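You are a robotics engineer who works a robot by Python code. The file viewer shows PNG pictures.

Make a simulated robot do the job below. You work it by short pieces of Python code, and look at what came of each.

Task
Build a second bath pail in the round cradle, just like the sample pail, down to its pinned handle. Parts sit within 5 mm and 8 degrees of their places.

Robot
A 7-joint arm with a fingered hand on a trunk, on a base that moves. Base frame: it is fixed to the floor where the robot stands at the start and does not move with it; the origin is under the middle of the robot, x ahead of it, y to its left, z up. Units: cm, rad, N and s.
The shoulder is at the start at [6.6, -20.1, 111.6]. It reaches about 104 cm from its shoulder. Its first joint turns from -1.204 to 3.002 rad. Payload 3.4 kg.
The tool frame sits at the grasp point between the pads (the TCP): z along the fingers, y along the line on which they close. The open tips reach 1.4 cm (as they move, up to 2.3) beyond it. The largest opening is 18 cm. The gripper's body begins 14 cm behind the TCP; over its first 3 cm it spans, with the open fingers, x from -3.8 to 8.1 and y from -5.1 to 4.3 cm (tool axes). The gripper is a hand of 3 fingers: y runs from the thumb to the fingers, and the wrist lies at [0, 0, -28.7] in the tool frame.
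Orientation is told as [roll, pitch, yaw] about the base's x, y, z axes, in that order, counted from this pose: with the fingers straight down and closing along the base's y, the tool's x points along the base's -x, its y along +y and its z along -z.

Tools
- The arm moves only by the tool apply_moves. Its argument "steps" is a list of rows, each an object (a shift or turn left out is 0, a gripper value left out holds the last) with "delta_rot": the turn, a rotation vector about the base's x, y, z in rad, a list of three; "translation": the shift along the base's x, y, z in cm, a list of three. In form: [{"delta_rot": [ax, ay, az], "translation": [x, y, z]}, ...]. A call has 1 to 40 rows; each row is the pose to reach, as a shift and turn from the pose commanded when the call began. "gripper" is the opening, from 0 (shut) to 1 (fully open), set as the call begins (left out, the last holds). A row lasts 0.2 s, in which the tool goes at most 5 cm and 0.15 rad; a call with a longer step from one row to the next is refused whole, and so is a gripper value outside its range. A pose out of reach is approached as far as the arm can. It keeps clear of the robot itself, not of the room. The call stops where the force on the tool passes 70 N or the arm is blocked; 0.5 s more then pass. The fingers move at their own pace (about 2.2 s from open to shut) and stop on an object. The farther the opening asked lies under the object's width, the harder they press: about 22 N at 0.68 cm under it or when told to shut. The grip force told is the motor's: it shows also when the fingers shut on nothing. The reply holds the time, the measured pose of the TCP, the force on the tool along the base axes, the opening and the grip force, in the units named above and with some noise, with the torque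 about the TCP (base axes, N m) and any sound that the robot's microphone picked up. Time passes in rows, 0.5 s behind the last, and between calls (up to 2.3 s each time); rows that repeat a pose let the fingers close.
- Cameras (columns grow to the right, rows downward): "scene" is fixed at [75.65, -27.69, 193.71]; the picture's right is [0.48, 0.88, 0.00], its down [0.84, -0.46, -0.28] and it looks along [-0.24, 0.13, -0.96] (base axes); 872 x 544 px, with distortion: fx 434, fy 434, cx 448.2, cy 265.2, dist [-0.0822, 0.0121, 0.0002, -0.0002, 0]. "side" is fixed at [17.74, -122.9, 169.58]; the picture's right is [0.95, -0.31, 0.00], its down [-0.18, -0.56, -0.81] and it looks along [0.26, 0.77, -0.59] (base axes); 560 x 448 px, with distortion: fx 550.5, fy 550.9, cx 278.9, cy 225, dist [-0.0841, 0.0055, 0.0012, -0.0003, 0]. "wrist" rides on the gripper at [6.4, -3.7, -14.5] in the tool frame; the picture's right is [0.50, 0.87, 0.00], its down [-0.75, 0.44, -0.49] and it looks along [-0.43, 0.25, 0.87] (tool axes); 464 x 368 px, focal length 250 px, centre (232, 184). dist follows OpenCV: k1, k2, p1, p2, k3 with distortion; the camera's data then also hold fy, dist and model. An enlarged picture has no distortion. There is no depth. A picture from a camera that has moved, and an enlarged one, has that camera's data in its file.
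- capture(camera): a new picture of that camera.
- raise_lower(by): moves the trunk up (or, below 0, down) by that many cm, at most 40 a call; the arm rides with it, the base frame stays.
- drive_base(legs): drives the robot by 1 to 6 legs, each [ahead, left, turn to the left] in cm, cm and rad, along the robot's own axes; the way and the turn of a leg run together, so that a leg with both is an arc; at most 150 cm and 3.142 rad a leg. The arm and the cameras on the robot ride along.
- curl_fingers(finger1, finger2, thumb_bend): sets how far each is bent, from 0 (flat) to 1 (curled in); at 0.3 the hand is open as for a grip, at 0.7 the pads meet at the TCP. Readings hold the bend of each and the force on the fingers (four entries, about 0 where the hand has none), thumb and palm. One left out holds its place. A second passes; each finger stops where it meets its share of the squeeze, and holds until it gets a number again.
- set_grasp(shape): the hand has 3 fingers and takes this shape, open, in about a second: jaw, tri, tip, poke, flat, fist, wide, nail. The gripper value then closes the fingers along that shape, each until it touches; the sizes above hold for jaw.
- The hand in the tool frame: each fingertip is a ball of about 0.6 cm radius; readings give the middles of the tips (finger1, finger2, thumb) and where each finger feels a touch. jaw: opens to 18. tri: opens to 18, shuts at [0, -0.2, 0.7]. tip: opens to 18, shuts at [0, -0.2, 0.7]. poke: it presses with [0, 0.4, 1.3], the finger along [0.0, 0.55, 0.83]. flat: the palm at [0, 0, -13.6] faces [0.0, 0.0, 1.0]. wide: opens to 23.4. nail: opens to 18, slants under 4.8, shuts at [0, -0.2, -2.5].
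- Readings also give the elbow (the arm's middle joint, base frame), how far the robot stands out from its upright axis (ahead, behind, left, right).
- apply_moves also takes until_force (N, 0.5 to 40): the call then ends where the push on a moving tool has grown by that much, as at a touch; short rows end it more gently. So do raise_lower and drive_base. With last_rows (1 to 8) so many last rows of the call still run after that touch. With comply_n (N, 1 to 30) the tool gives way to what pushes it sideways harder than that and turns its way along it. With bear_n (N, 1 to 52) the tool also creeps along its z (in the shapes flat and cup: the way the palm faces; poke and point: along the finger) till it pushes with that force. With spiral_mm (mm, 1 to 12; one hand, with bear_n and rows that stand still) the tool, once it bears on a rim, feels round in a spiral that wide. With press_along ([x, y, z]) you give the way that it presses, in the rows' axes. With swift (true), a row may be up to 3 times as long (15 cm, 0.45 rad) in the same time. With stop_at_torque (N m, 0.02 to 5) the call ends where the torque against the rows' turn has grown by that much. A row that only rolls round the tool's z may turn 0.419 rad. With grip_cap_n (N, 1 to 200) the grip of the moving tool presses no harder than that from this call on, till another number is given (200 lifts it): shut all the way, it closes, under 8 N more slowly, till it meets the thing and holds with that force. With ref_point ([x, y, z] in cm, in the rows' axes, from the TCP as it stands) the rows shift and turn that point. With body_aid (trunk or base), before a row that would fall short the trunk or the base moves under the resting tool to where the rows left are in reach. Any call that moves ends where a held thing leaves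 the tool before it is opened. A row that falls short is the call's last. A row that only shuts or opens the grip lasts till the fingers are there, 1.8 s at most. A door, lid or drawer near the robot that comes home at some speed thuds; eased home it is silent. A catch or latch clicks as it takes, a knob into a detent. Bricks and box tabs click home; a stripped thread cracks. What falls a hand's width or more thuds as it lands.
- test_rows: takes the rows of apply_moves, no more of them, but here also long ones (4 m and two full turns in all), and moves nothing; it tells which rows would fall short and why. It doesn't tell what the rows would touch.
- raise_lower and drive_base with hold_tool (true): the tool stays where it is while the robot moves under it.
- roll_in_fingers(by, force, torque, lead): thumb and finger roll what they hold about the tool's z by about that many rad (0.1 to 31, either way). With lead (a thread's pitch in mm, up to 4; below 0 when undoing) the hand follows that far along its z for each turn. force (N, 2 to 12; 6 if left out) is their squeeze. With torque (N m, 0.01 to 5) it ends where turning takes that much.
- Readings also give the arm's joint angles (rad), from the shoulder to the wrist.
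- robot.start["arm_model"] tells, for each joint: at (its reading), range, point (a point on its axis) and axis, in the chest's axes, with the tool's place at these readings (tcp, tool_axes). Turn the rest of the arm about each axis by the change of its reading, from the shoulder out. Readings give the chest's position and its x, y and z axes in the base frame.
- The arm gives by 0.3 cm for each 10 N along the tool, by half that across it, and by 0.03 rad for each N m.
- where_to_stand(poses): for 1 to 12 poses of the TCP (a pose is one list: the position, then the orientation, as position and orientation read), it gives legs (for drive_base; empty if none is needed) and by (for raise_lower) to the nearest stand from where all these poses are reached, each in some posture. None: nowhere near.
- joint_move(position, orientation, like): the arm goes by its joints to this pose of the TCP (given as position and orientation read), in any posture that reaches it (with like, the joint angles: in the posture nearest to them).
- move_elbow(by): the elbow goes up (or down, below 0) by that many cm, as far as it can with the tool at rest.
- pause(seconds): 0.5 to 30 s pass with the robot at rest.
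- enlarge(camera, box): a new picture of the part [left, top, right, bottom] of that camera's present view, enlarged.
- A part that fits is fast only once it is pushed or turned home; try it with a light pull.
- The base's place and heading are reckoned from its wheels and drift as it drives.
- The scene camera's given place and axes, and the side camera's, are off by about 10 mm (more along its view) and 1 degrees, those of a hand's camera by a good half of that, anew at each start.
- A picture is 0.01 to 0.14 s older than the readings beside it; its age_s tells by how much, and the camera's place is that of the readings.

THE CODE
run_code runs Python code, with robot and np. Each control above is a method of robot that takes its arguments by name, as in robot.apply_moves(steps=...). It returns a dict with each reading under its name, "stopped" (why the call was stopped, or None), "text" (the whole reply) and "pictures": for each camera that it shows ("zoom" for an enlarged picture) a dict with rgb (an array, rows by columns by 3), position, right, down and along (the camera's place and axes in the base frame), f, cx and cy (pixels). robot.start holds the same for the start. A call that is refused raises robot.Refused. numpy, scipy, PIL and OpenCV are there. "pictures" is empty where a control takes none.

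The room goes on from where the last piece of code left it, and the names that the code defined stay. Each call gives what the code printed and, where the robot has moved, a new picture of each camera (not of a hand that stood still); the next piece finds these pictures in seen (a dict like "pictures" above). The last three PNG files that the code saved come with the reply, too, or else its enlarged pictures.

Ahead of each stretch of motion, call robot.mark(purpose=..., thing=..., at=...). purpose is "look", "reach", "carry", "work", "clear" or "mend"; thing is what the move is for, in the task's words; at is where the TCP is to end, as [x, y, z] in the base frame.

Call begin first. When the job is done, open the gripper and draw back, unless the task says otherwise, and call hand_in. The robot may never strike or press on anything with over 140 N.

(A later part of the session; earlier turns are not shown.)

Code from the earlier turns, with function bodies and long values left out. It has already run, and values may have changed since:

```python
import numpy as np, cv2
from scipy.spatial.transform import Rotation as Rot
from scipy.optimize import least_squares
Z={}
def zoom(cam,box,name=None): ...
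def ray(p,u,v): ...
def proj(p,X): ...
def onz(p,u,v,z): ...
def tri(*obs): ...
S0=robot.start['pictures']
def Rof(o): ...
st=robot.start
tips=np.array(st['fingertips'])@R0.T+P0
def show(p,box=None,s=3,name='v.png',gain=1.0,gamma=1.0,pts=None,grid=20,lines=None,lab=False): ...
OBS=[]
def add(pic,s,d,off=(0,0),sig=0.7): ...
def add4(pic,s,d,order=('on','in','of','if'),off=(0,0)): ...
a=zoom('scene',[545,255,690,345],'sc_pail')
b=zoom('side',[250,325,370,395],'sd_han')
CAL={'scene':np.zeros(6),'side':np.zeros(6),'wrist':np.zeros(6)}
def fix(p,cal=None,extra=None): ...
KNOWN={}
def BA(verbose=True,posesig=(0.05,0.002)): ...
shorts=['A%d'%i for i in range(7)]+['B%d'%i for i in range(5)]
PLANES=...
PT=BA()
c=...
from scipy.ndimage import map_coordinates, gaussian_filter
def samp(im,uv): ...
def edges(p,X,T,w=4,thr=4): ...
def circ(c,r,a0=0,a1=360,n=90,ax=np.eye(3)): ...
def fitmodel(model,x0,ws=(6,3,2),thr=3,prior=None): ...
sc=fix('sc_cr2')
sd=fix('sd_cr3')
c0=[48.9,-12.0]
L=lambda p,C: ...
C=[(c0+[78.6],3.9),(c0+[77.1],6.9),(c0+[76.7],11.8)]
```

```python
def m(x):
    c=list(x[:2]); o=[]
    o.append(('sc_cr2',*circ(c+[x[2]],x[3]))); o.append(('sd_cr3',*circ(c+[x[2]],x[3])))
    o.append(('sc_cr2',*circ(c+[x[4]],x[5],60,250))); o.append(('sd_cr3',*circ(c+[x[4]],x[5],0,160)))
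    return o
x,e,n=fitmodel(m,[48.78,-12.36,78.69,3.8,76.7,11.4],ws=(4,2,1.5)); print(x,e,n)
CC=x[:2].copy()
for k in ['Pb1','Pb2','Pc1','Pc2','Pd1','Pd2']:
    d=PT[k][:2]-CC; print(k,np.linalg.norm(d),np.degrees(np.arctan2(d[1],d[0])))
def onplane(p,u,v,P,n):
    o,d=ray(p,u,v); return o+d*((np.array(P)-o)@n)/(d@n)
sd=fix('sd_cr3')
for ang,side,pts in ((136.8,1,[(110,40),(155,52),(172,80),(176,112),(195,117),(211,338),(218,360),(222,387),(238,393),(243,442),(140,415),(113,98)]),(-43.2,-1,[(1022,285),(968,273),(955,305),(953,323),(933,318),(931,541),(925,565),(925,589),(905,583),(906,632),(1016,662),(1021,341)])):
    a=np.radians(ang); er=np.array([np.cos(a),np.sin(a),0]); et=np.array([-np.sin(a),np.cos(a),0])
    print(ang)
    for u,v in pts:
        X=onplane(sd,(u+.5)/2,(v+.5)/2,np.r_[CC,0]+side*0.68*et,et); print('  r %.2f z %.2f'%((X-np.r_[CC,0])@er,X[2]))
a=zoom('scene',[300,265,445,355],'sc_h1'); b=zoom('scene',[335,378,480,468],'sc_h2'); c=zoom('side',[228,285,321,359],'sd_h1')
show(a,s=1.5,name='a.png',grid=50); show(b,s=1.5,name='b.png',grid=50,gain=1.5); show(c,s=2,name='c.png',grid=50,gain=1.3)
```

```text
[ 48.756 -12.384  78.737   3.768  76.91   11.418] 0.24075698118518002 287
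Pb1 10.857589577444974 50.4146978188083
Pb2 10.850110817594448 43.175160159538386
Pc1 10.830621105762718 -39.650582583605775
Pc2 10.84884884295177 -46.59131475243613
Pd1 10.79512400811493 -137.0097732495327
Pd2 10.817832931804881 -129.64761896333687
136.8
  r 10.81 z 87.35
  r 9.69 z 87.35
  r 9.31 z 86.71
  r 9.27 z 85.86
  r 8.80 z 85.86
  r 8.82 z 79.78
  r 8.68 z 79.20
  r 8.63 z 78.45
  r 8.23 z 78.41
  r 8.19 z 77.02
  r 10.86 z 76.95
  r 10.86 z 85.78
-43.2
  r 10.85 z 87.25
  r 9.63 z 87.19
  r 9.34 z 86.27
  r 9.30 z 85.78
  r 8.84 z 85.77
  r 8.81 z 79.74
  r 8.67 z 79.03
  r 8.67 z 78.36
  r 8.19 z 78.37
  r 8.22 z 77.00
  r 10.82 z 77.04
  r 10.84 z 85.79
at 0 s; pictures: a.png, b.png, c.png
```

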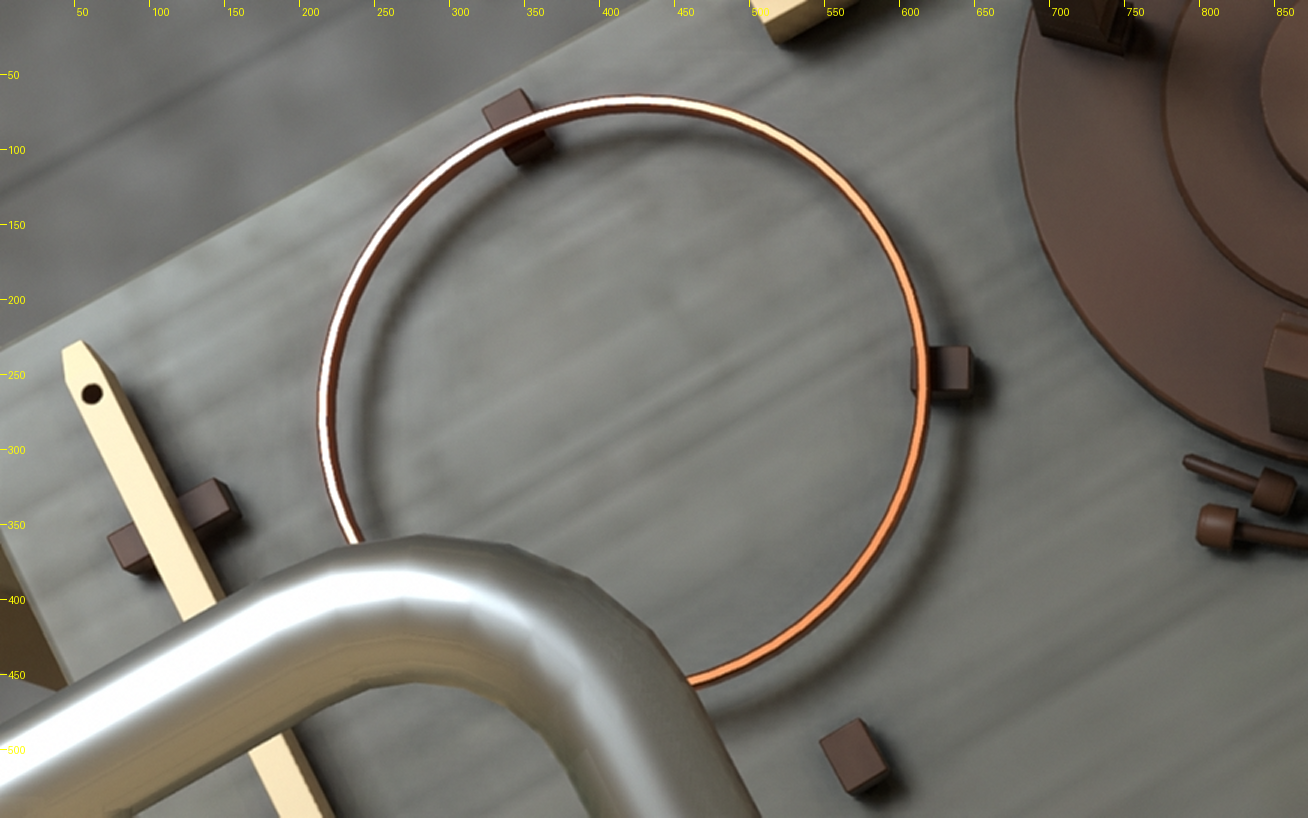

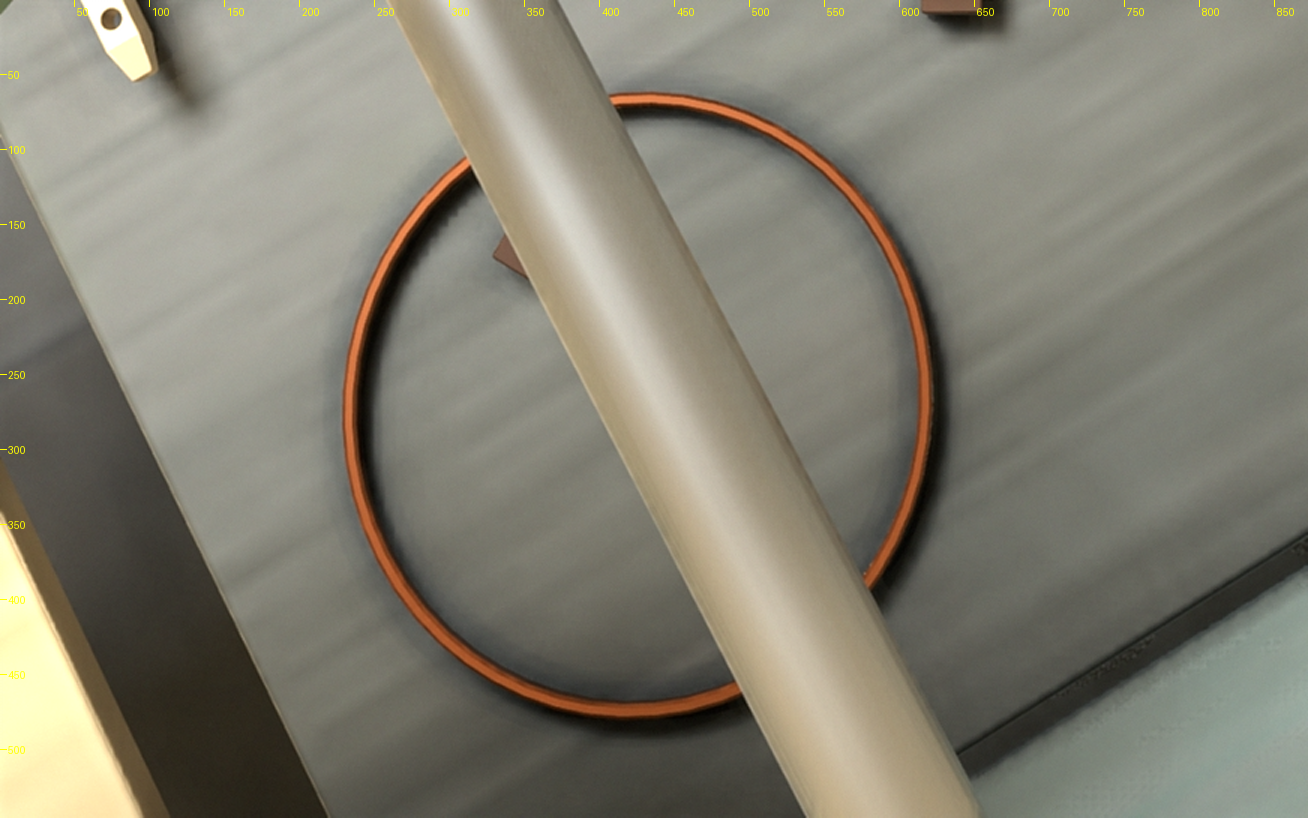

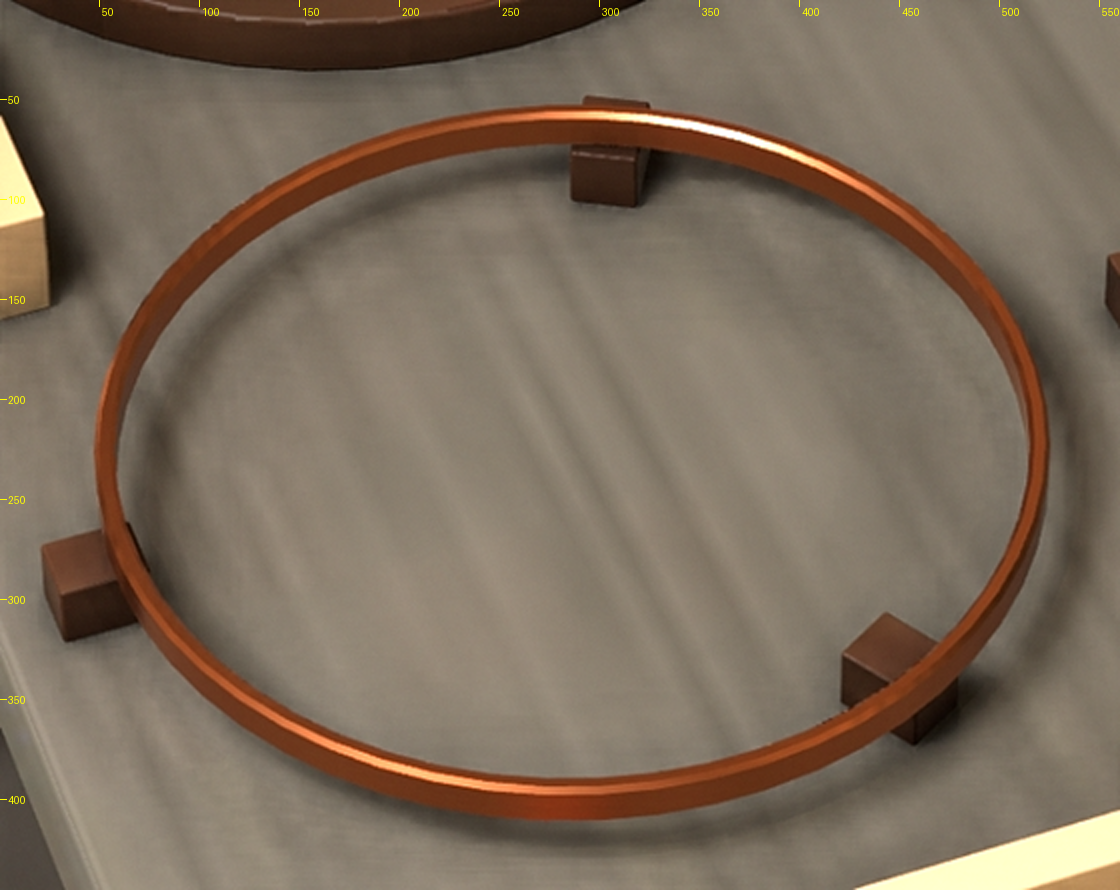

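```python
def copper(im):
    f=im.astype(float); return (f[...,0]>1.55*f[...,1])&(f[...,0]>2.2*f[...,2])&(f[...,0]>45)
def ringfit(pics,x0,fixz=False,w=14,maskf=copper,tilt=False):
    x=np.array(x0,float)
    def AX(x):
        return Rot.from_rotvec([x[4],x[5],0]).as_matrix().T if tilt else np.eye(3)
    for it in range(3):
        D=[]
        for n in pics:
            p=fix(n); M=maskf(p['rgb']).astype(float)
            X,T=circ(x[:3],x[3],n=120,ax=AX(x)); uv=proj(p,X); t=proj(p,X+.01*T)-uv; t/=np.linalg.norm(t,axis=1)[:,None]; nn=np.c_[-t[:,1],t[:,0]]
            ds=np.arange(-w,w+.01,.25); q=uv[:,None]+ds[None,:,None]*nn[:,None]
            pr=map_coordinates(M,[q[...,1]-.5,q[...,0]-.5],order=1)>0.5
            ok=pr.sum(1)>8; lo=ds[pr.argmax(1)]; hi=ds[::-1][pr[:,::-1].argmax(1)]
            ok&=(lo>-w)&(hi<w)
            D.append((p,uv+((lo+hi)/2)[:,None]*nn,nn,ok,hi-lo))
        def res(y):
            X,_=circ(y[:3],y[3],n=120,ax=AX(y))
            return np.concatenate([((proj(p,X)-e)*nn).sum(1)[ok] for p,e,nn,ok,_ in D]+[[(y[2]-x0[2])*(1e3 if fixz else 0)]])
        S=least_squares(res,x,loss='cauchy',f_scale=.7); x=S.x
    return x,np.median(abs(S.fun)),[(d[3].sum(),np.percentile(d[4][d[3]],[20,80])*np.linalg.norm(d[0]['position']-x[:3])/d[0]['f']) for d in D]
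c1=onz(fix('sc_h1'),416,262,77.2); print(c1)
print(ringfit(['sc_h1','sd_h1'],[*c1,8.3]))
c2=onz(fix('sc_h2'),425,270,75.8); print(c2)
Z['sd_h2']=zoom('side',[340,272,433,346])
print(ringfit(['sc_h2'],[*c2,8.9],True))
print(ringfit(['sc_h2','sd_h2'],[*c2,8.9]))
a=zoom('scene',[445,305,590,395],'sc_bot'); b=zoom('side',[293,180,386,254],'sd_bot')
show(a,[200,100,700,450],s=2.5,name='a.png',grid=50,gain=1.7); show(b,s=2,name='b.png',grid=50,gain=1.5)
show(Z['sd_h2'],s=2,name='c.png',grid=50,gain=1.2)
```

```text
[ 45.88 -36.98  77.2 ]
(array([ 45.936, -36.912,  77.412,   9.008]), np.float64(0.3821345311647655), [(np.int64(87), array([0.174, 0.382])), (np.int64(113), array([0.565, 0.777]))])
[ 76.921 -41.793  75.8  ]
(array([ 76.754, -41.701,  75.8  ,   8.389]), np.float64(0.16329393319363092), [(np.int64(98), array([0.379, 0.445]))])
(array([ 76.749, -41.665,  76.09 ,   8.369]), np.float64(0.2648254888714553), [(np.int64(98), array([0.385, 0.451])), (np.int64(54), array([0.424, 0.749]))])
at 0 s; pictures: a.png, b.png, c.png
```

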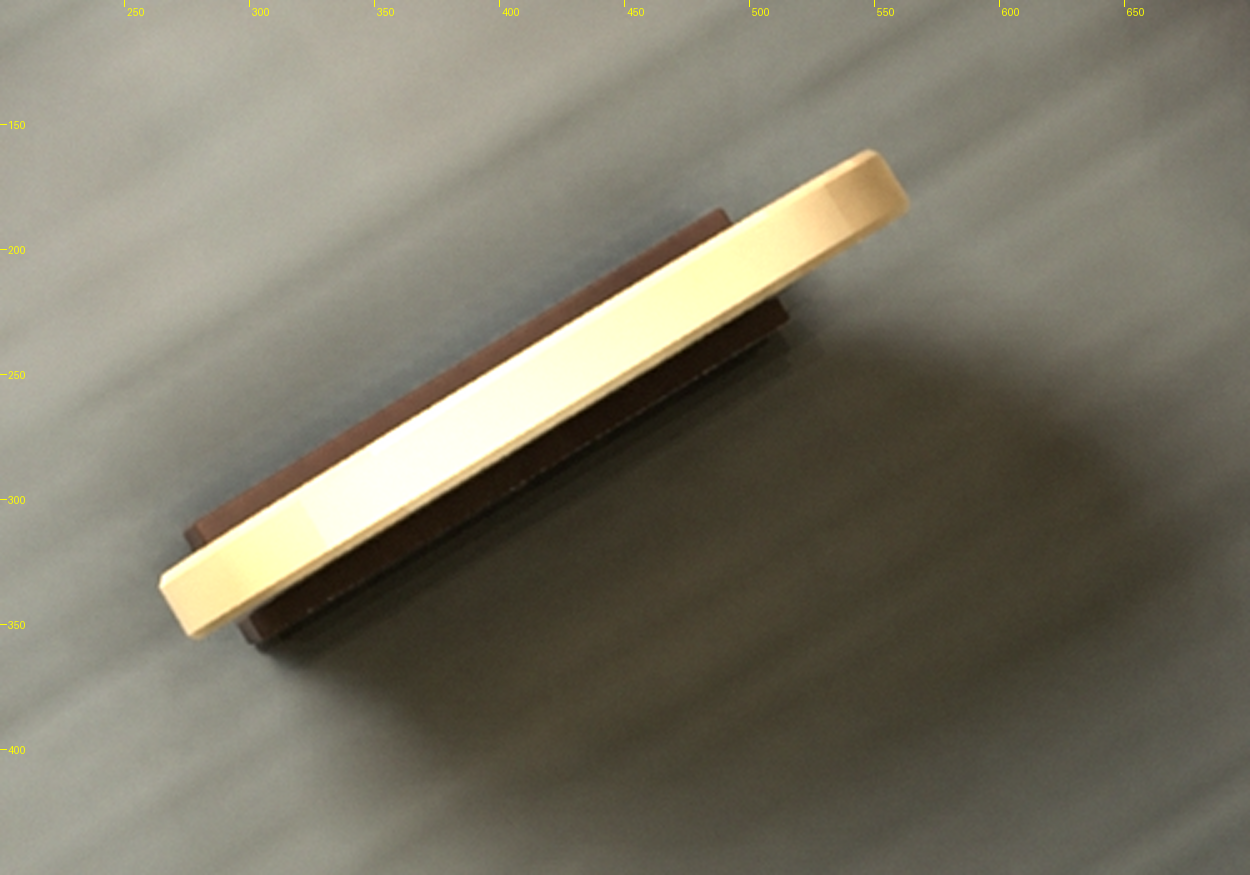

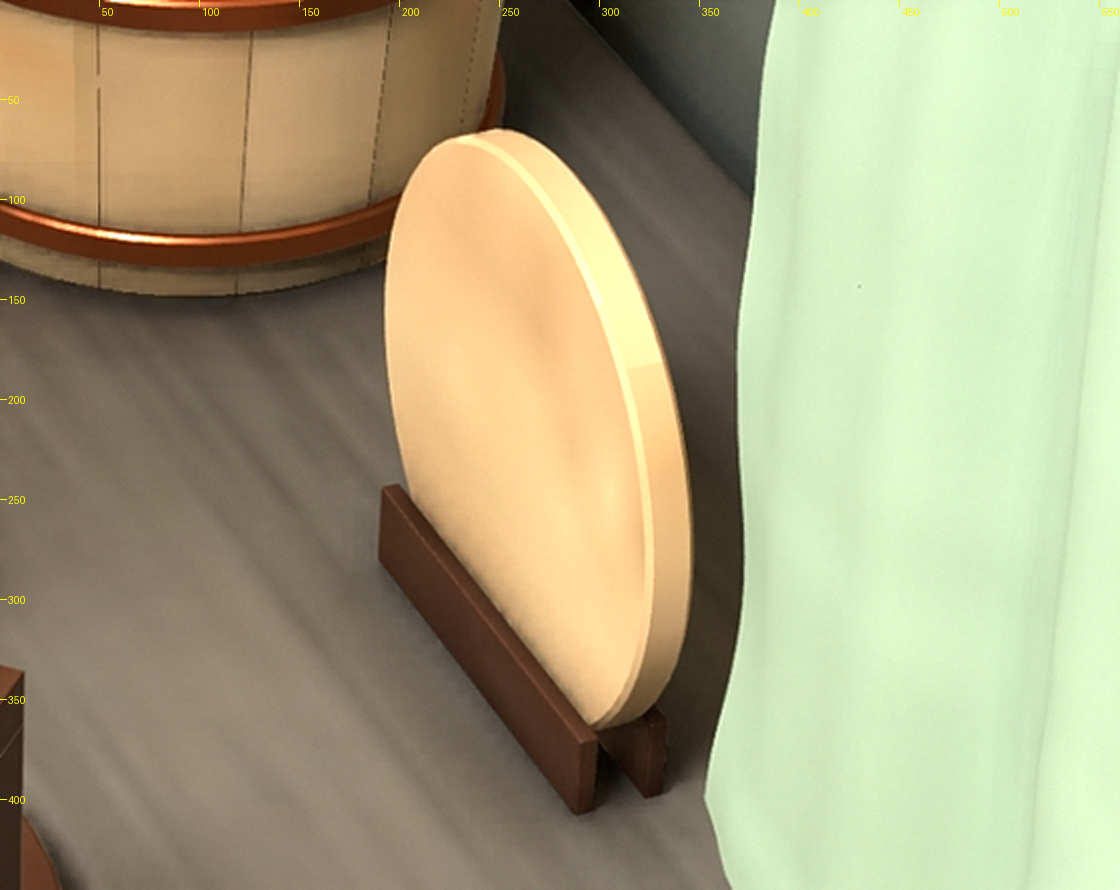

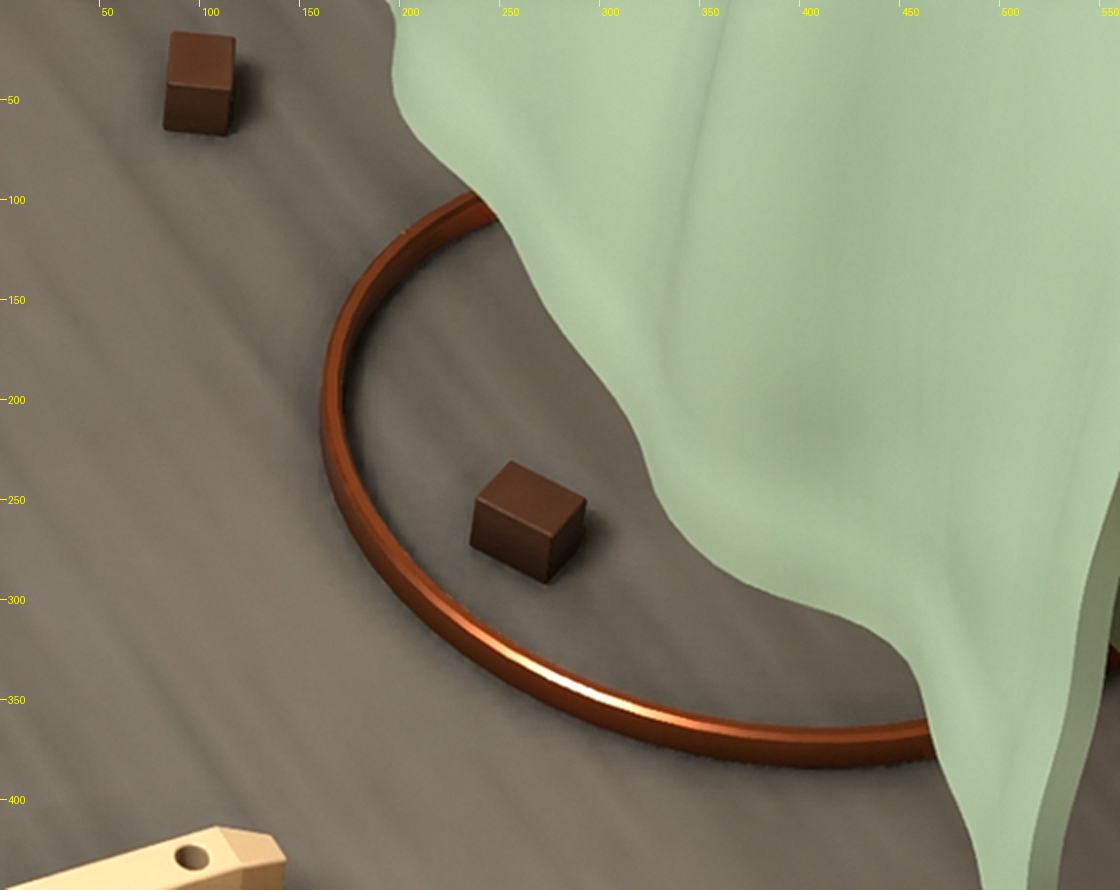

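```python
sc=fix('sc_bot'); sd=fix('sd_bot')
print('holder',tri((sc,200+184/2.5,100+532/2.5),(sd,583/2,742/2)),tri((sc,200+722/2.5,100+208/2.5),(sd,382/2,488/2)))
def discax(yaw,lean):
    return (Rot.from_euler('z',yaw)*Rot.from_euler('y',lean)).as_matrix().T[[1,2,0]]
def m(x):
    ax=discax(x[4],x[5]); c=x[:3]; t=x[6]
    return [('sd_bot',*circ(c-ax[2]*t/2,x[3]-0.1,-10,90,ax=ax)),('sd_bot',*circ(c+ax[2]*(t/2-0.1),x[3],100,200,ax=ax)),
            ('sc_bot',*circ(c-ax[2]*t/2,x[3]-0.1,20,160,ax=ax)),('sc_bot',*circ(c+ax[2]*t/2,x[3]-0.1,-10,10,n=10,ax=ax)),
            ('sc_bot',np.array([c+ax[2]*k+x[3]*(np.cos(.2)*ax[0]+np.sin(.2)*ax[1]) for k in np.linspace(-.3,.3,10)]),np.tile(ax[2],(10,1))),
            ('sc_bot',np.array([c+ax[2]*k+x[3]*(-np.cos(.1)*ax[0]-np.sin(.1)*ax[1]) for k in np.linspace(-.3,.3,10)]),np.tile(ax[2],(10,1))),
            ('sc_bot',*circ(c+ax[2]*t/2,x[3]-0.1,150,220,n=30,ax=ax))]
cd=onz(sc,(270+557)/2,(343+171)/2,82.7); print(cd)
xd,e,n=fitmodel(m,[*cd,7.0,0.03,0,1.2],ws=(8,4,2)); print(xd,e,n)
show(sc,[200,100,700,450],s=2,name='a.png',grid=50,gain=1.2,lines=[proj(sc,X) for n,X,T in m(xd) if n=='sc_bot']); show(sd,s=2,name='b.png',grid=50,gain=1.2,lines=[proj(sd,X) for n,X,T in m(xd) if n=='sd_bot'])
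for k in ('scene','side','wrist'):
    Z['S0'+k]=dict(S0[k],cam=k)
s1=fix('S0scene'); s2=fix('S0side')
print('rail wall end',tri((s1,459,512),(s2,473,79)))
print('rail bend',tri((s1,358,337),(s2,353,98)))
print('towel near top',tri((s1,287,361),(s2,370,119)))
print('towel far top',tri((s1,106,461),(s2,474,205)))
print('towel near low corner',tri((s1,337,364),(s2,353,250)),tri((s1,337,364),(s2,355,258)))
print('wall foot',onz(s1,661,322,75.65),onz(s1,385,495,75.65),onz(s1,292,306,75.65),onz(s1,564,160,75.65))
```

```text
holder (array([ 72.822, -14.371,  77.906]), [0.05, 0.05]) (array([72.505, -3.133, 77.698]), [0.0, 0.0])
[73.77  -8.608 82.7  ]
[73.788 -8.591 82.533  7.105  0.029  0.002  1.186] 0.18430835574411675 299
rail wall end (array([ 89.791, -34.264, 129.619]), [0.16, 0.16])
rail bend (array([ 62.179, -35.848, 129.616]), [0.13, 0.13])
towel near top (array([ 60.498, -46.29 , 130.094]), [0.21, 0.21])
towel far top (array([ 61.275, -75.141, 130.327]), [0.27, 0.27])
towel near low corner (array([ 59.512, -45.823, 101.663]), [0.02, 0.02]) (array([ 59.508, -46.308, 100.045]), [0.34, 0.34])
wall foot [87.194 31.774 75.65 ] [ 89.842 -54.065  75.65 ] [ 34.732 -55.597  75.65 ] [32.358 34.947 75.65 ]
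at 0 s; pictures: a.png, b.png
```

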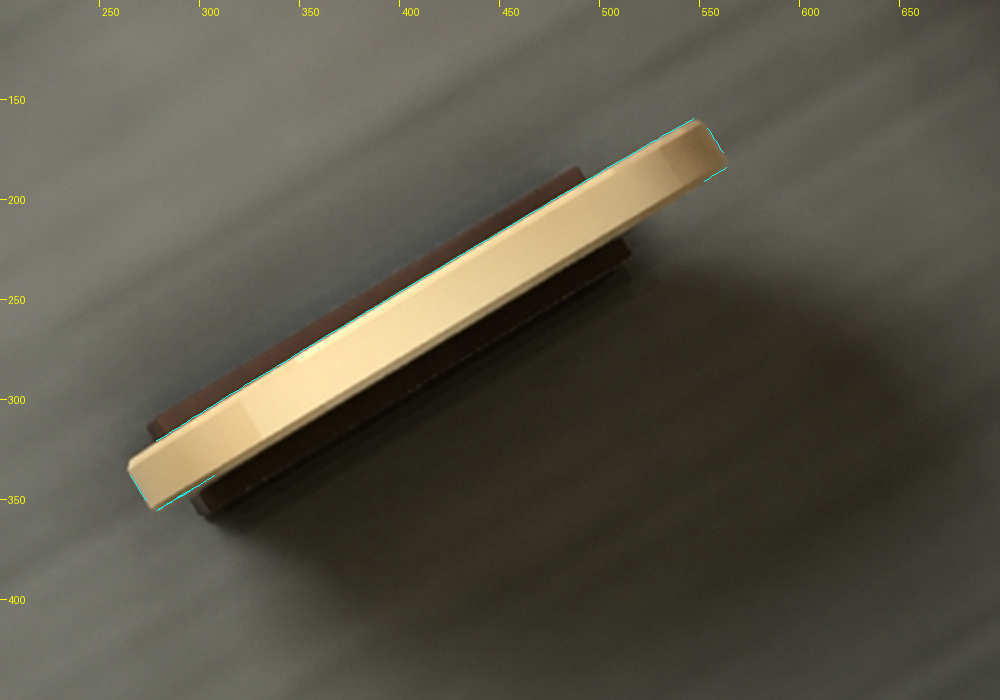

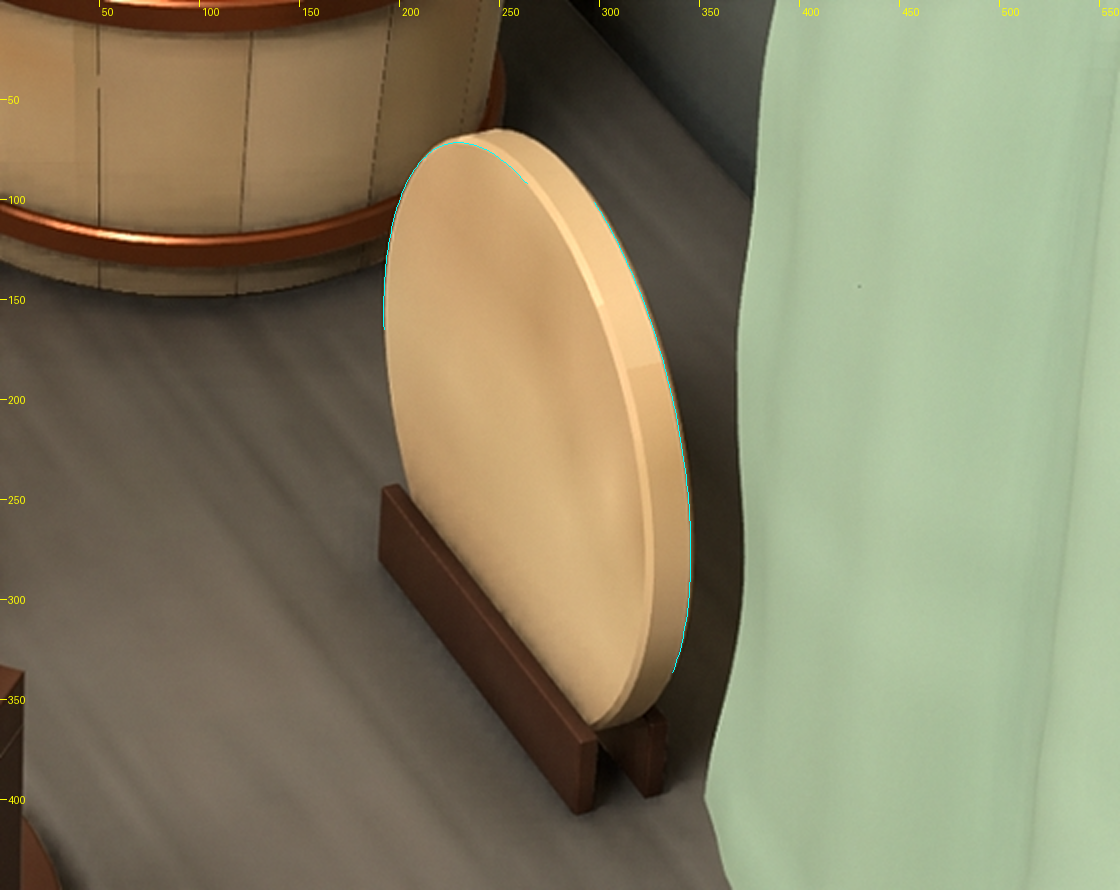

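```python
def ball(p,c,r):
    d=c-p['position']; d/=np.linalg.norm(d); a=np.cross(d,[0,0,1.]); a/=np.linalg.norm(a); return proj(p,circ(c,r,n=30,ax=np.array([a,np.cross(d,a),d]))[0])
I1=show(fix('sc_h0'),[100,0,720,450],s=1.5,name='a.png',lines=[ball(fix('sc_h0'),t,.6) for t in tips],grid=50)
I2=show(fix('sd_h0'),s=2,name='b.png',lines=[ball(fix('sd_h0'),t,.6) for t in tips],grid=50)
I3=show(fix('w0'),s=2.5,name='c.png',lines=[ball(fix('w0'),t,.6) for t in tips],grid=50)
def rows_to(P,R,P0=P0,R0=R0): return dict(translation=list(map(float,np.array(P)-P0)),delta_rot=list(map(float,Rot.from_matrix(R@R0.T).as_rotvec())))
for yaw in (0,-0.5,1.0):
    r=robot.test_rows(steps=[rows_to([55,-15,100],Rof([0,0,yaw])),rows_to([76.75,-41.7,86],Rof([0,0,yaw])),rows_to([76.75,-41.7,77],Rof([0,0,yaw]))])
    print(r)
print(robot.where_to_stand(poses=[[76.75,-41.7,77,0,0,0],[48.8,-12.4,80,0,0,0],[37.5,27.7,87,0,0,0]]))
```

```text
{'stopped': None, 'text': 'every row is in reach\nfingertips at the last pose, as now bent (base frame): [[68.4, -36.9, 76.3], [85.0, -36.9, 76.4], [76.7, -51.3, 76.3]]', 'every row is in reach': '', 'fingertips at the last pose, as now bent (base frame)': [[68.4, -36.9, 76.3], [85.0, -36.9, 76.4], [76.7, -51.3, 76.3]], 'pictures': {}}
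{'stopped': None, 'text': 'every row is in reach\nfingertips at the last pose, as now bent (base frame): [[71.7, -33.5, 76.3], [86.3, -41.4, 76.4], [72.1, -50.1, 76.3]]', 'every row is in reach': '', 'fingertips at the last pose, as now bent (base frame)': [[71.7, -33.5, 76.3], [86.3, -41.4, 76.4], [72.1, -50.1, 76.3]], 'pictures': {}}
{'stopped': None, 'text': 'every row is in reach\nfingertips at the last pose, as now bent (base frame): [[68.2, -46.1, 76.3], [77.1, -32.1, 76.4], [84.8, -46.9, 76.3]]', 'every row is in reach': '', 'fingertips at the last pose, as now bent (base frame)': [[68.2, -46.1, 76.3], [77.1, -32.1, 76.4], [84.8, -46.9, 76.3]], 'pictures': {}}
{'stopped': None, 'text': 'legs: [[15.0, 0.0, 0.0]]\nby: 0.0', 'legs': [[15.0, 0.0, 0.0]], 'by': 0.0, 'pictures': {}}
at 0 s; pictures: scene, wrist, side, a.png, b.png, c.png
```

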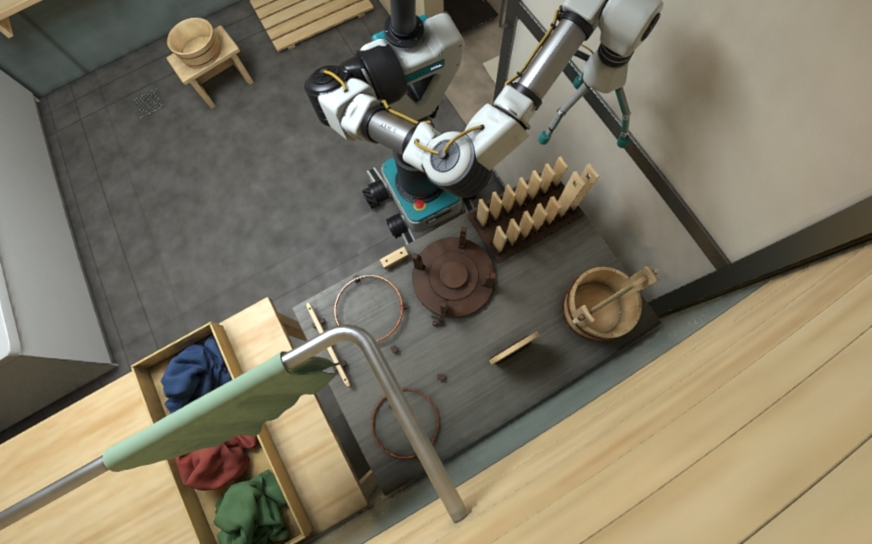

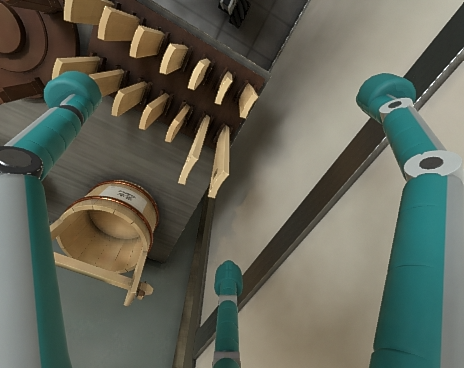

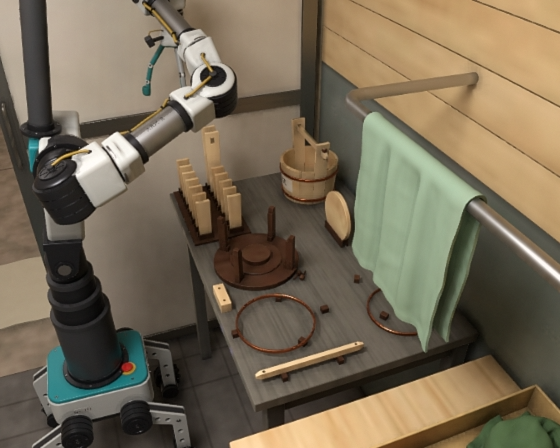

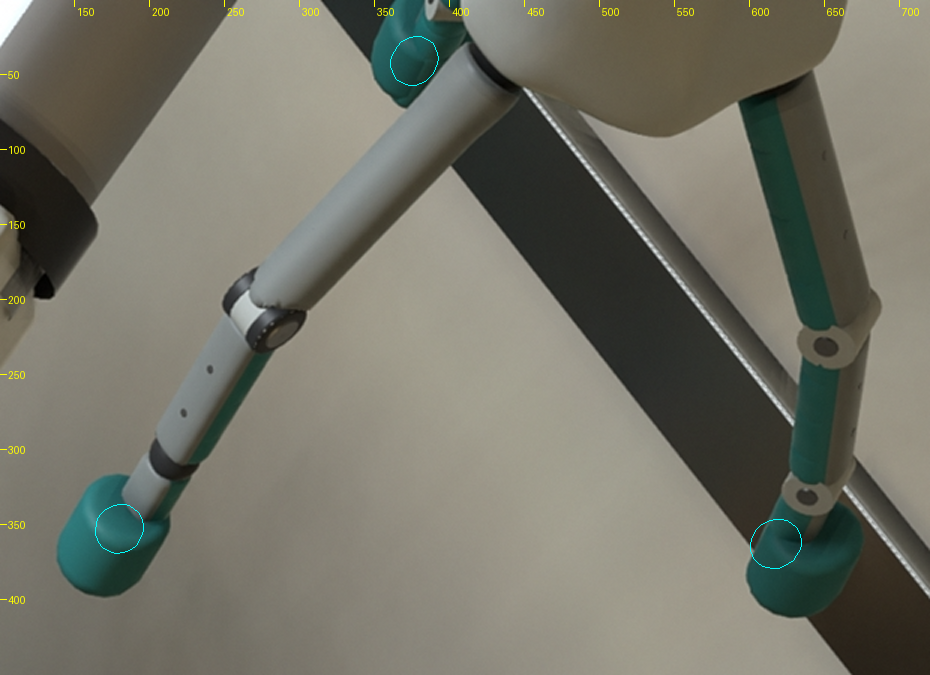

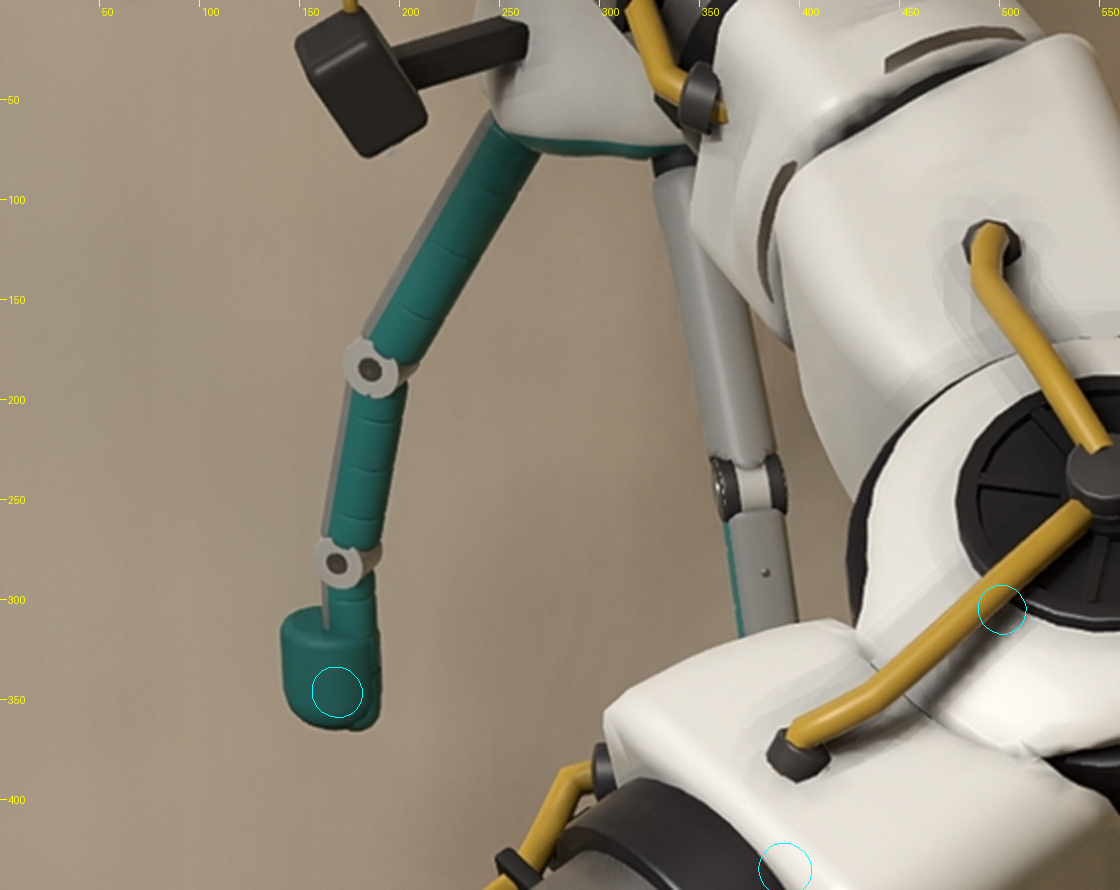

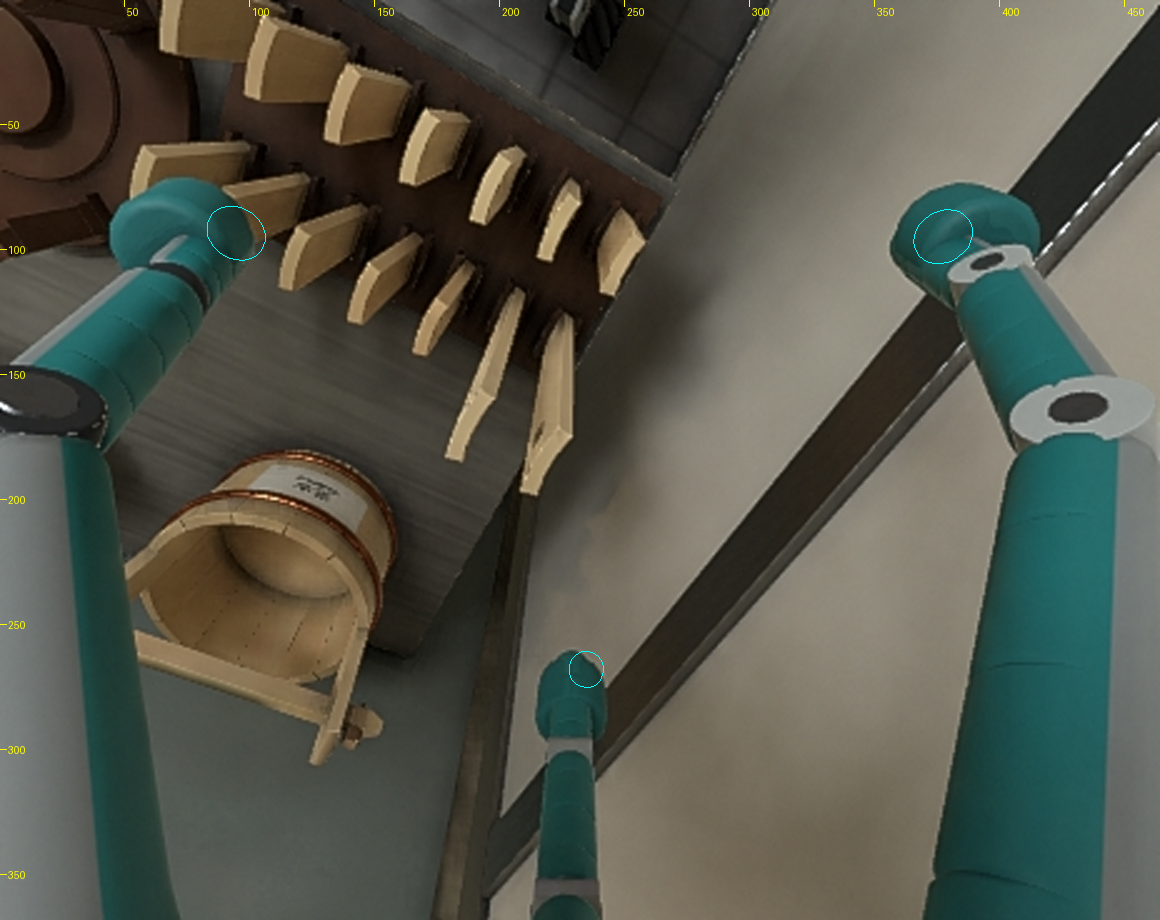

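```python
AM=st['arm_model']; q_at=np.array(AM['at']); AXS=np.array(AM['axis']); AXS/=np.linalg.norm(AXS,axis=1)[:,None]; APT=np.array(AM['point']); RNG=np.array(AM['range'])
LAST=dict(st)
def FK(q,rd=None):
    rd=rd or LAST
    R=np.array(rd['chest axes']).T; t=np.array(rd['chest position'],float); pts=[];axs=[]
    for i in range(7):
        pts.append(R@APT[i]+t); axs.append(R@AXS[i])
        Ri=Rot.from_rotvec(AXS[i]*(q[i]-q_at[i])).as_matrix(); t=t+R@(APT[i]-Ri@APT[i]); R=R@Ri
    return R@np.array(AM['tcp'])+t,R@np.array(AM['tool_axes']).T,np.array(pts),np.array(axs)
def IK(P,R,q,rd=None,it=30,pull=0.0):
    q=np.array(q,float)
    for _ in range(it):
        p,r,pts,axs=FK(q,rd); e=np.r_[(P-p)/30,Rot.from_matrix(R@r.T).as_rotvec()]
        if np.abs(e).max()<2e-4: break
        J=np.r_[np.cross(axs,p-pts).T/30,axs.T]
        m=np.minimum(q-RNG[:,0],RNG[:,1]-q); W=np.clip(m/0.4,0.02,1)
        dq=W*(J.T@np.linalg.solve((J*W)@J.T+1e-4*np.eye(6),e)); q=np.clip(q+dq*min(1,0.3/np.abs(dq).max()),RNG[:,0],RNG[:,1])
    return q,np.abs(e).max()
def pose(rd=None):
    rd=rd or LAST; return np.array(rd['position'],float),Rof(rd['orientation'])
def eul(R): return Rot.from_matrix(R@np.diag([-1.,1,-1])).as_euler('xyz')
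def Ry(deg): return Rof([0,0,np.radians(deg)])
def rv(axis,deg): a=np.array(axis,float); return Rot.from_rotvec(a/np.linalg.norm(a)*np.radians(deg)).as_matrix()
def path(wps,start=None,v=4.0,w=0.13,blend=4.0,acc=2.0):
    """wps: list of (P,R[,vmax]); corners rounded; returns the poses of the rows"""
    P,R=start or pose(); Ps=[P];Qs=[Rot.from_matrix(R).as_quat()];Vs=[v]
    for wp in wps:
        P2,R2=np.array(wp[0],float),wp[1]; vv=wp[2] if len(wp)>2 else v
        d=Rot.from_matrix(R2@R.T).as_rotvec(); n=max(2,int(max(np.linalg.norm(P2-P),np.linalg.norm(d)*12)/0.05))
        s=np.arange(1,n+1)/n
        Ps+=list(P+np.outer(s,P2-P)); Qs+=list((Rot.from_rotvec(np.outer(s,d))*Rot.from_matrix(R)).as_quat()); Vs+=[vv]*n; P,R=P2,R2
    Ps=np.array(Ps);Qs=np.array(Qs);Vs=np.array(Vs)
    for i in range(1,len(Qs)):
        if Qs[i]@Qs[i-1]<0: Qs[i]*=-1
    k=min(int(blend/0.05/2),len(Ps)-2)
    if k>0 and len(wps)>1:
        def sm(A):
            B=np.r_[2*A[0]-A[k:0:-1],A,2*A[-1]-A[-2:-k-2:-1]]; ker=np.hanning(2*k+3)[1:-1]; ker/=ker.sum()
            return np.stack([np.convolve(B[:,j],ker,'valid') for j in range(A.shape[1])],1)
        Ps=sm(Ps);Qs=sm(Qs)
    Qs/=np.linalg.norm(Qs,axis=1)[:,None]; RR=Rot.from_quat(Qs)
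    dl=np.linalg.norm(np.diff(Ps,axis=0),axis=1); da=(RR[1:]*RR[:-1].inv()).magnitude()
    ds=np.maximum(np.maximum(dl,da*v/w),1e-6)
    sp=ds/np.maximum(np.maximum(dl/Vs[1:],da/w),1e-9)
    sp[0]=min(sp[0],0.4);sp[-1]=min(sp[-1],0.3)
    for i in range(1,len(sp)): sp[i]=min(sp[i],np.sqrt(sp[i-1]**2+2*acc*ds[i]))
    for i in range(len(sp)-2,-1,-1): sp[i]=min(sp[i],np.sqrt(sp[i+1]**2+2*acc*ds[i]))
    T=np.r_[0,np.cumsum(ds/sp)]; n=max(1,int(np.ceil(T[-1]))); ts=np.arange(1,n+1)*T[-1]/n
    I=lambda A:np.stack([np.interp(ts,T,A[:,j]) for j in range(A.shape[1])],1)
    return list(zip(I(Ps),Rot.from_quat(I(Qs)).as_matrix()))
def torows(L,start=None):
    P,R=start or pose()
    return [dict(translation=[round(float(a),4) for a in p-P],delta_rot=[round(float(a),5) for a in Rot.from_matrix(r@R.T).as_rotvec()]) for p,r in L]
def brief(r):
    print('t %.1f'%r['clock'],'P',np.array(r['position']),'O',np.degrees(r['orientation']).round(2),'F',r['wrist_force'],'M',r['moment'],'w',r['grip_width'],'ff',r['finger_force'],'stop',r['stopped'])
def upd(r,verbose=True):
    LAST.clear(); LAST.update(r)
    if verbose: brief(r)
    return r
def run(L,verbose=True,**kw):
    assert len(L)<=40,len(L)
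    return upd(robot.apply_moves(steps=torows(L),**kw),verbose)
def go(wps,v=4.0,w=0.13,blend=4.0,hold=0,acc=2.0,**kw):
    L=path(wps,v=v,w=w,blend=blend,acc=acc); return run(L+[L[-1]]*hold,**kw)
def sim(L,q=None,every=4):
    q=np.array(LAST['joint angles']) if q is None else q
    for i,(p,r) in enumerate(L):
        q,e=IK(p,r,q)
        if every and (i%every==0 or i==len(L)-1):
            pts=FK(q)[2]; print(i,p.round(1),q.round(2),'elb',pts[3].round(0),'wr',pts[5].round(0),'%.3f'%e)
    return q
def test(L,start=None):
    idx=np.unique(np.linspace(0,len(L)-1,min(len(L),40)).round().astype(int))
    return robot.test_rows(steps=torows([L[i] for i in idx]))['text']
def mark(purpose,thing,at): robot.mark(purpose=purpose,thing=thing,at=[round(float(a),1) for a in at])
print(FK(q_at)[0],FK(q_at)[2])
for yaw in (91.7,-88.3):
    L=path([([60,5,106],Ry(yaw*0.6)),([73.8,-8.6,99],Ry(yaw)),([73.8,-8.6,88],Ry(yaw)),([73.8,-8.6,98],Ry(yaw)),([48.8,-17,98],rv([1,0,0],50)@Ry(0)),([48.8,-17.5,82],rv([1,0,0],75)@Ry(0))])
    print(len(L)); sim(L,every=5); print(test(L))
```

```text
[ 37.921  25.562 111.071] [[  6.603 -12.64  111.694]
 [  6.603 -20.13  111.691]
 [ 17.275 -17.141 114.936]
 [ 41.002  -7.484 123.841]
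 [ 40.056   2.824 129.538]
 [ 37.838  25.57  139.801]
 [ 37.853  25.562 134.298]]
37
0 [ 39.2  24.7 110.7] [ 2.01 -0.24 -1.05  1.56  1.87 -2.01  0.32] elb [ 41.  -8. 124.] wr [ 39.  25. 139.] 0.000
5 [ 52.9  11.7 107.6] [ 1.93  0.08 -1.14  1.59  1.8  -2.01 -0.61] elb [ 44. -20. 121.] wr [ 53.  12. 136.] 0.000
10 [ 66.6  -1.5 102.6] [ 1.82  0.25 -1.17  1.37  1.58 -2.   -1.7 ] elb [ 44. -27. 116.] wr [ 67.  -2. 131.] 0.000
15 [73.8 -8.6 89.5] [ 1.53  0.24 -1.01  1.2   1.18 -1.96 -2.34] elb [ 44. -27. 106.] wr [ 74.  -9. 118.] 0.000
20 [ 69.1 -10.2  98. ] [ 1.68  0.38 -1.04  1.28  1.57 -2.01 -1.96] elb [ 43. -32. 112.] wr [ 72. -14. 126.] 0.000
25 [ 60.  -13.2  98. ] [ 1.38  0.63 -0.66  1.65  1.8  -2.   -1.26] elb [ 38. -41. 103.] wr [ 65. -27. 123.] 0.000
30 [ 50.9 -16.3  98. ] [ 0.86  0.73 -0.05  2.06  1.91 -1.91 -0.62] elb [ 28. -46.  92.] wr [ 52. -37. 118.] 0.000
35 [ 48.8 -17.5  83.1] [ 0.31  0.49  0.3   1.93  1.88 -1.81 -1.01] elb [ 15. -39.  79.] wr [ 49. -45.  91.] 0.000
36 [ 48.8 -17.5  82. ] [ 0.29  0.47  0.3   1.9   1.88 -1.81 -1.05] elb [ 14. -38.  79.] wr [ 49. -45.  89.] 0.000
every row is in reach
fingertips at the last pose, as now bent (base frame): [[40.4, -15.5, 86.5], [57.0, -15.6, 86.5], [48.7, -19.3, 72.6]]
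37
0 [ 39.2  24.7 110.7] [ 2.01 -0.24 -1.05  1.56  1.87 -2.01  0.4 ] elb [ 41.  -8. 124.] wr [ 39.  25. 139.] 0.000
5 [ 52.7  11.9 107.6] [ 1.93  0.08 -1.14  1.59  1.8  -2.01  0.65] elb [ 44. -20. 121.] wr [ 53.  12. 136.] 0.000
10 [ 66.3  -1.3 102.8] [ 1.82  0.25 -1.17  1.38  1.59 -2.    0.79] elb [ 44. -27. 117.] wr [ 66.  -1. 132.] 0.000
15 [73.8 -8.6 90.2] [ 1.55  0.24 -1.02  1.2   1.2  -1.96  0.8 ] elb [ 44. -27. 107.] wr [ 74.  -9. 119.] 0.000
20 [ 69.3 -10.1  98. ] [ 1.54  0.44 -0.89  1.57  1.35 -1.99  0.72] elb [ 42. -34. 107.] wr [ 66. -14. 126.] 0.000
25 [ 60.1 -13.2  98. ] [ 1.14  0.64 -0.41  2.04  1.48 -1.93  0.26] elb [ 35. -42.  97.] wr [ 55. -26. 123.] 0.000
30 [ 50.8 -16.3  98. ] [ 0.79  0.71  0.03  2.16  1.84 -1.88 -0.34] elb [ 26. -45.  90.] wr [ 49. -37. 118.] 0.000
35 [ 48.8 -17.5  83.1] [ 0.31  0.46  0.31  1.93  1.87 -1.84 -1.  ] elb [ 15. -38.  79.] wr [ 49. -45.  91.] 0.000
36 [ 48.8 -17.5  82. ] [ 0.3   0.44  0.32  1.9   1.87 -1.84 -1.04] elb [ 15. -38.  78.] wr [ 49. -45.  89.] 0.000
every row is in reach
fingertips at the last pose, as now bent (base frame): [[40.4, -15.5, 86.5], [57.0, -15.6, 86.5], [48.7, -19.3, 72.6]]
at 0 s; pictures: scene, wrist, side
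```

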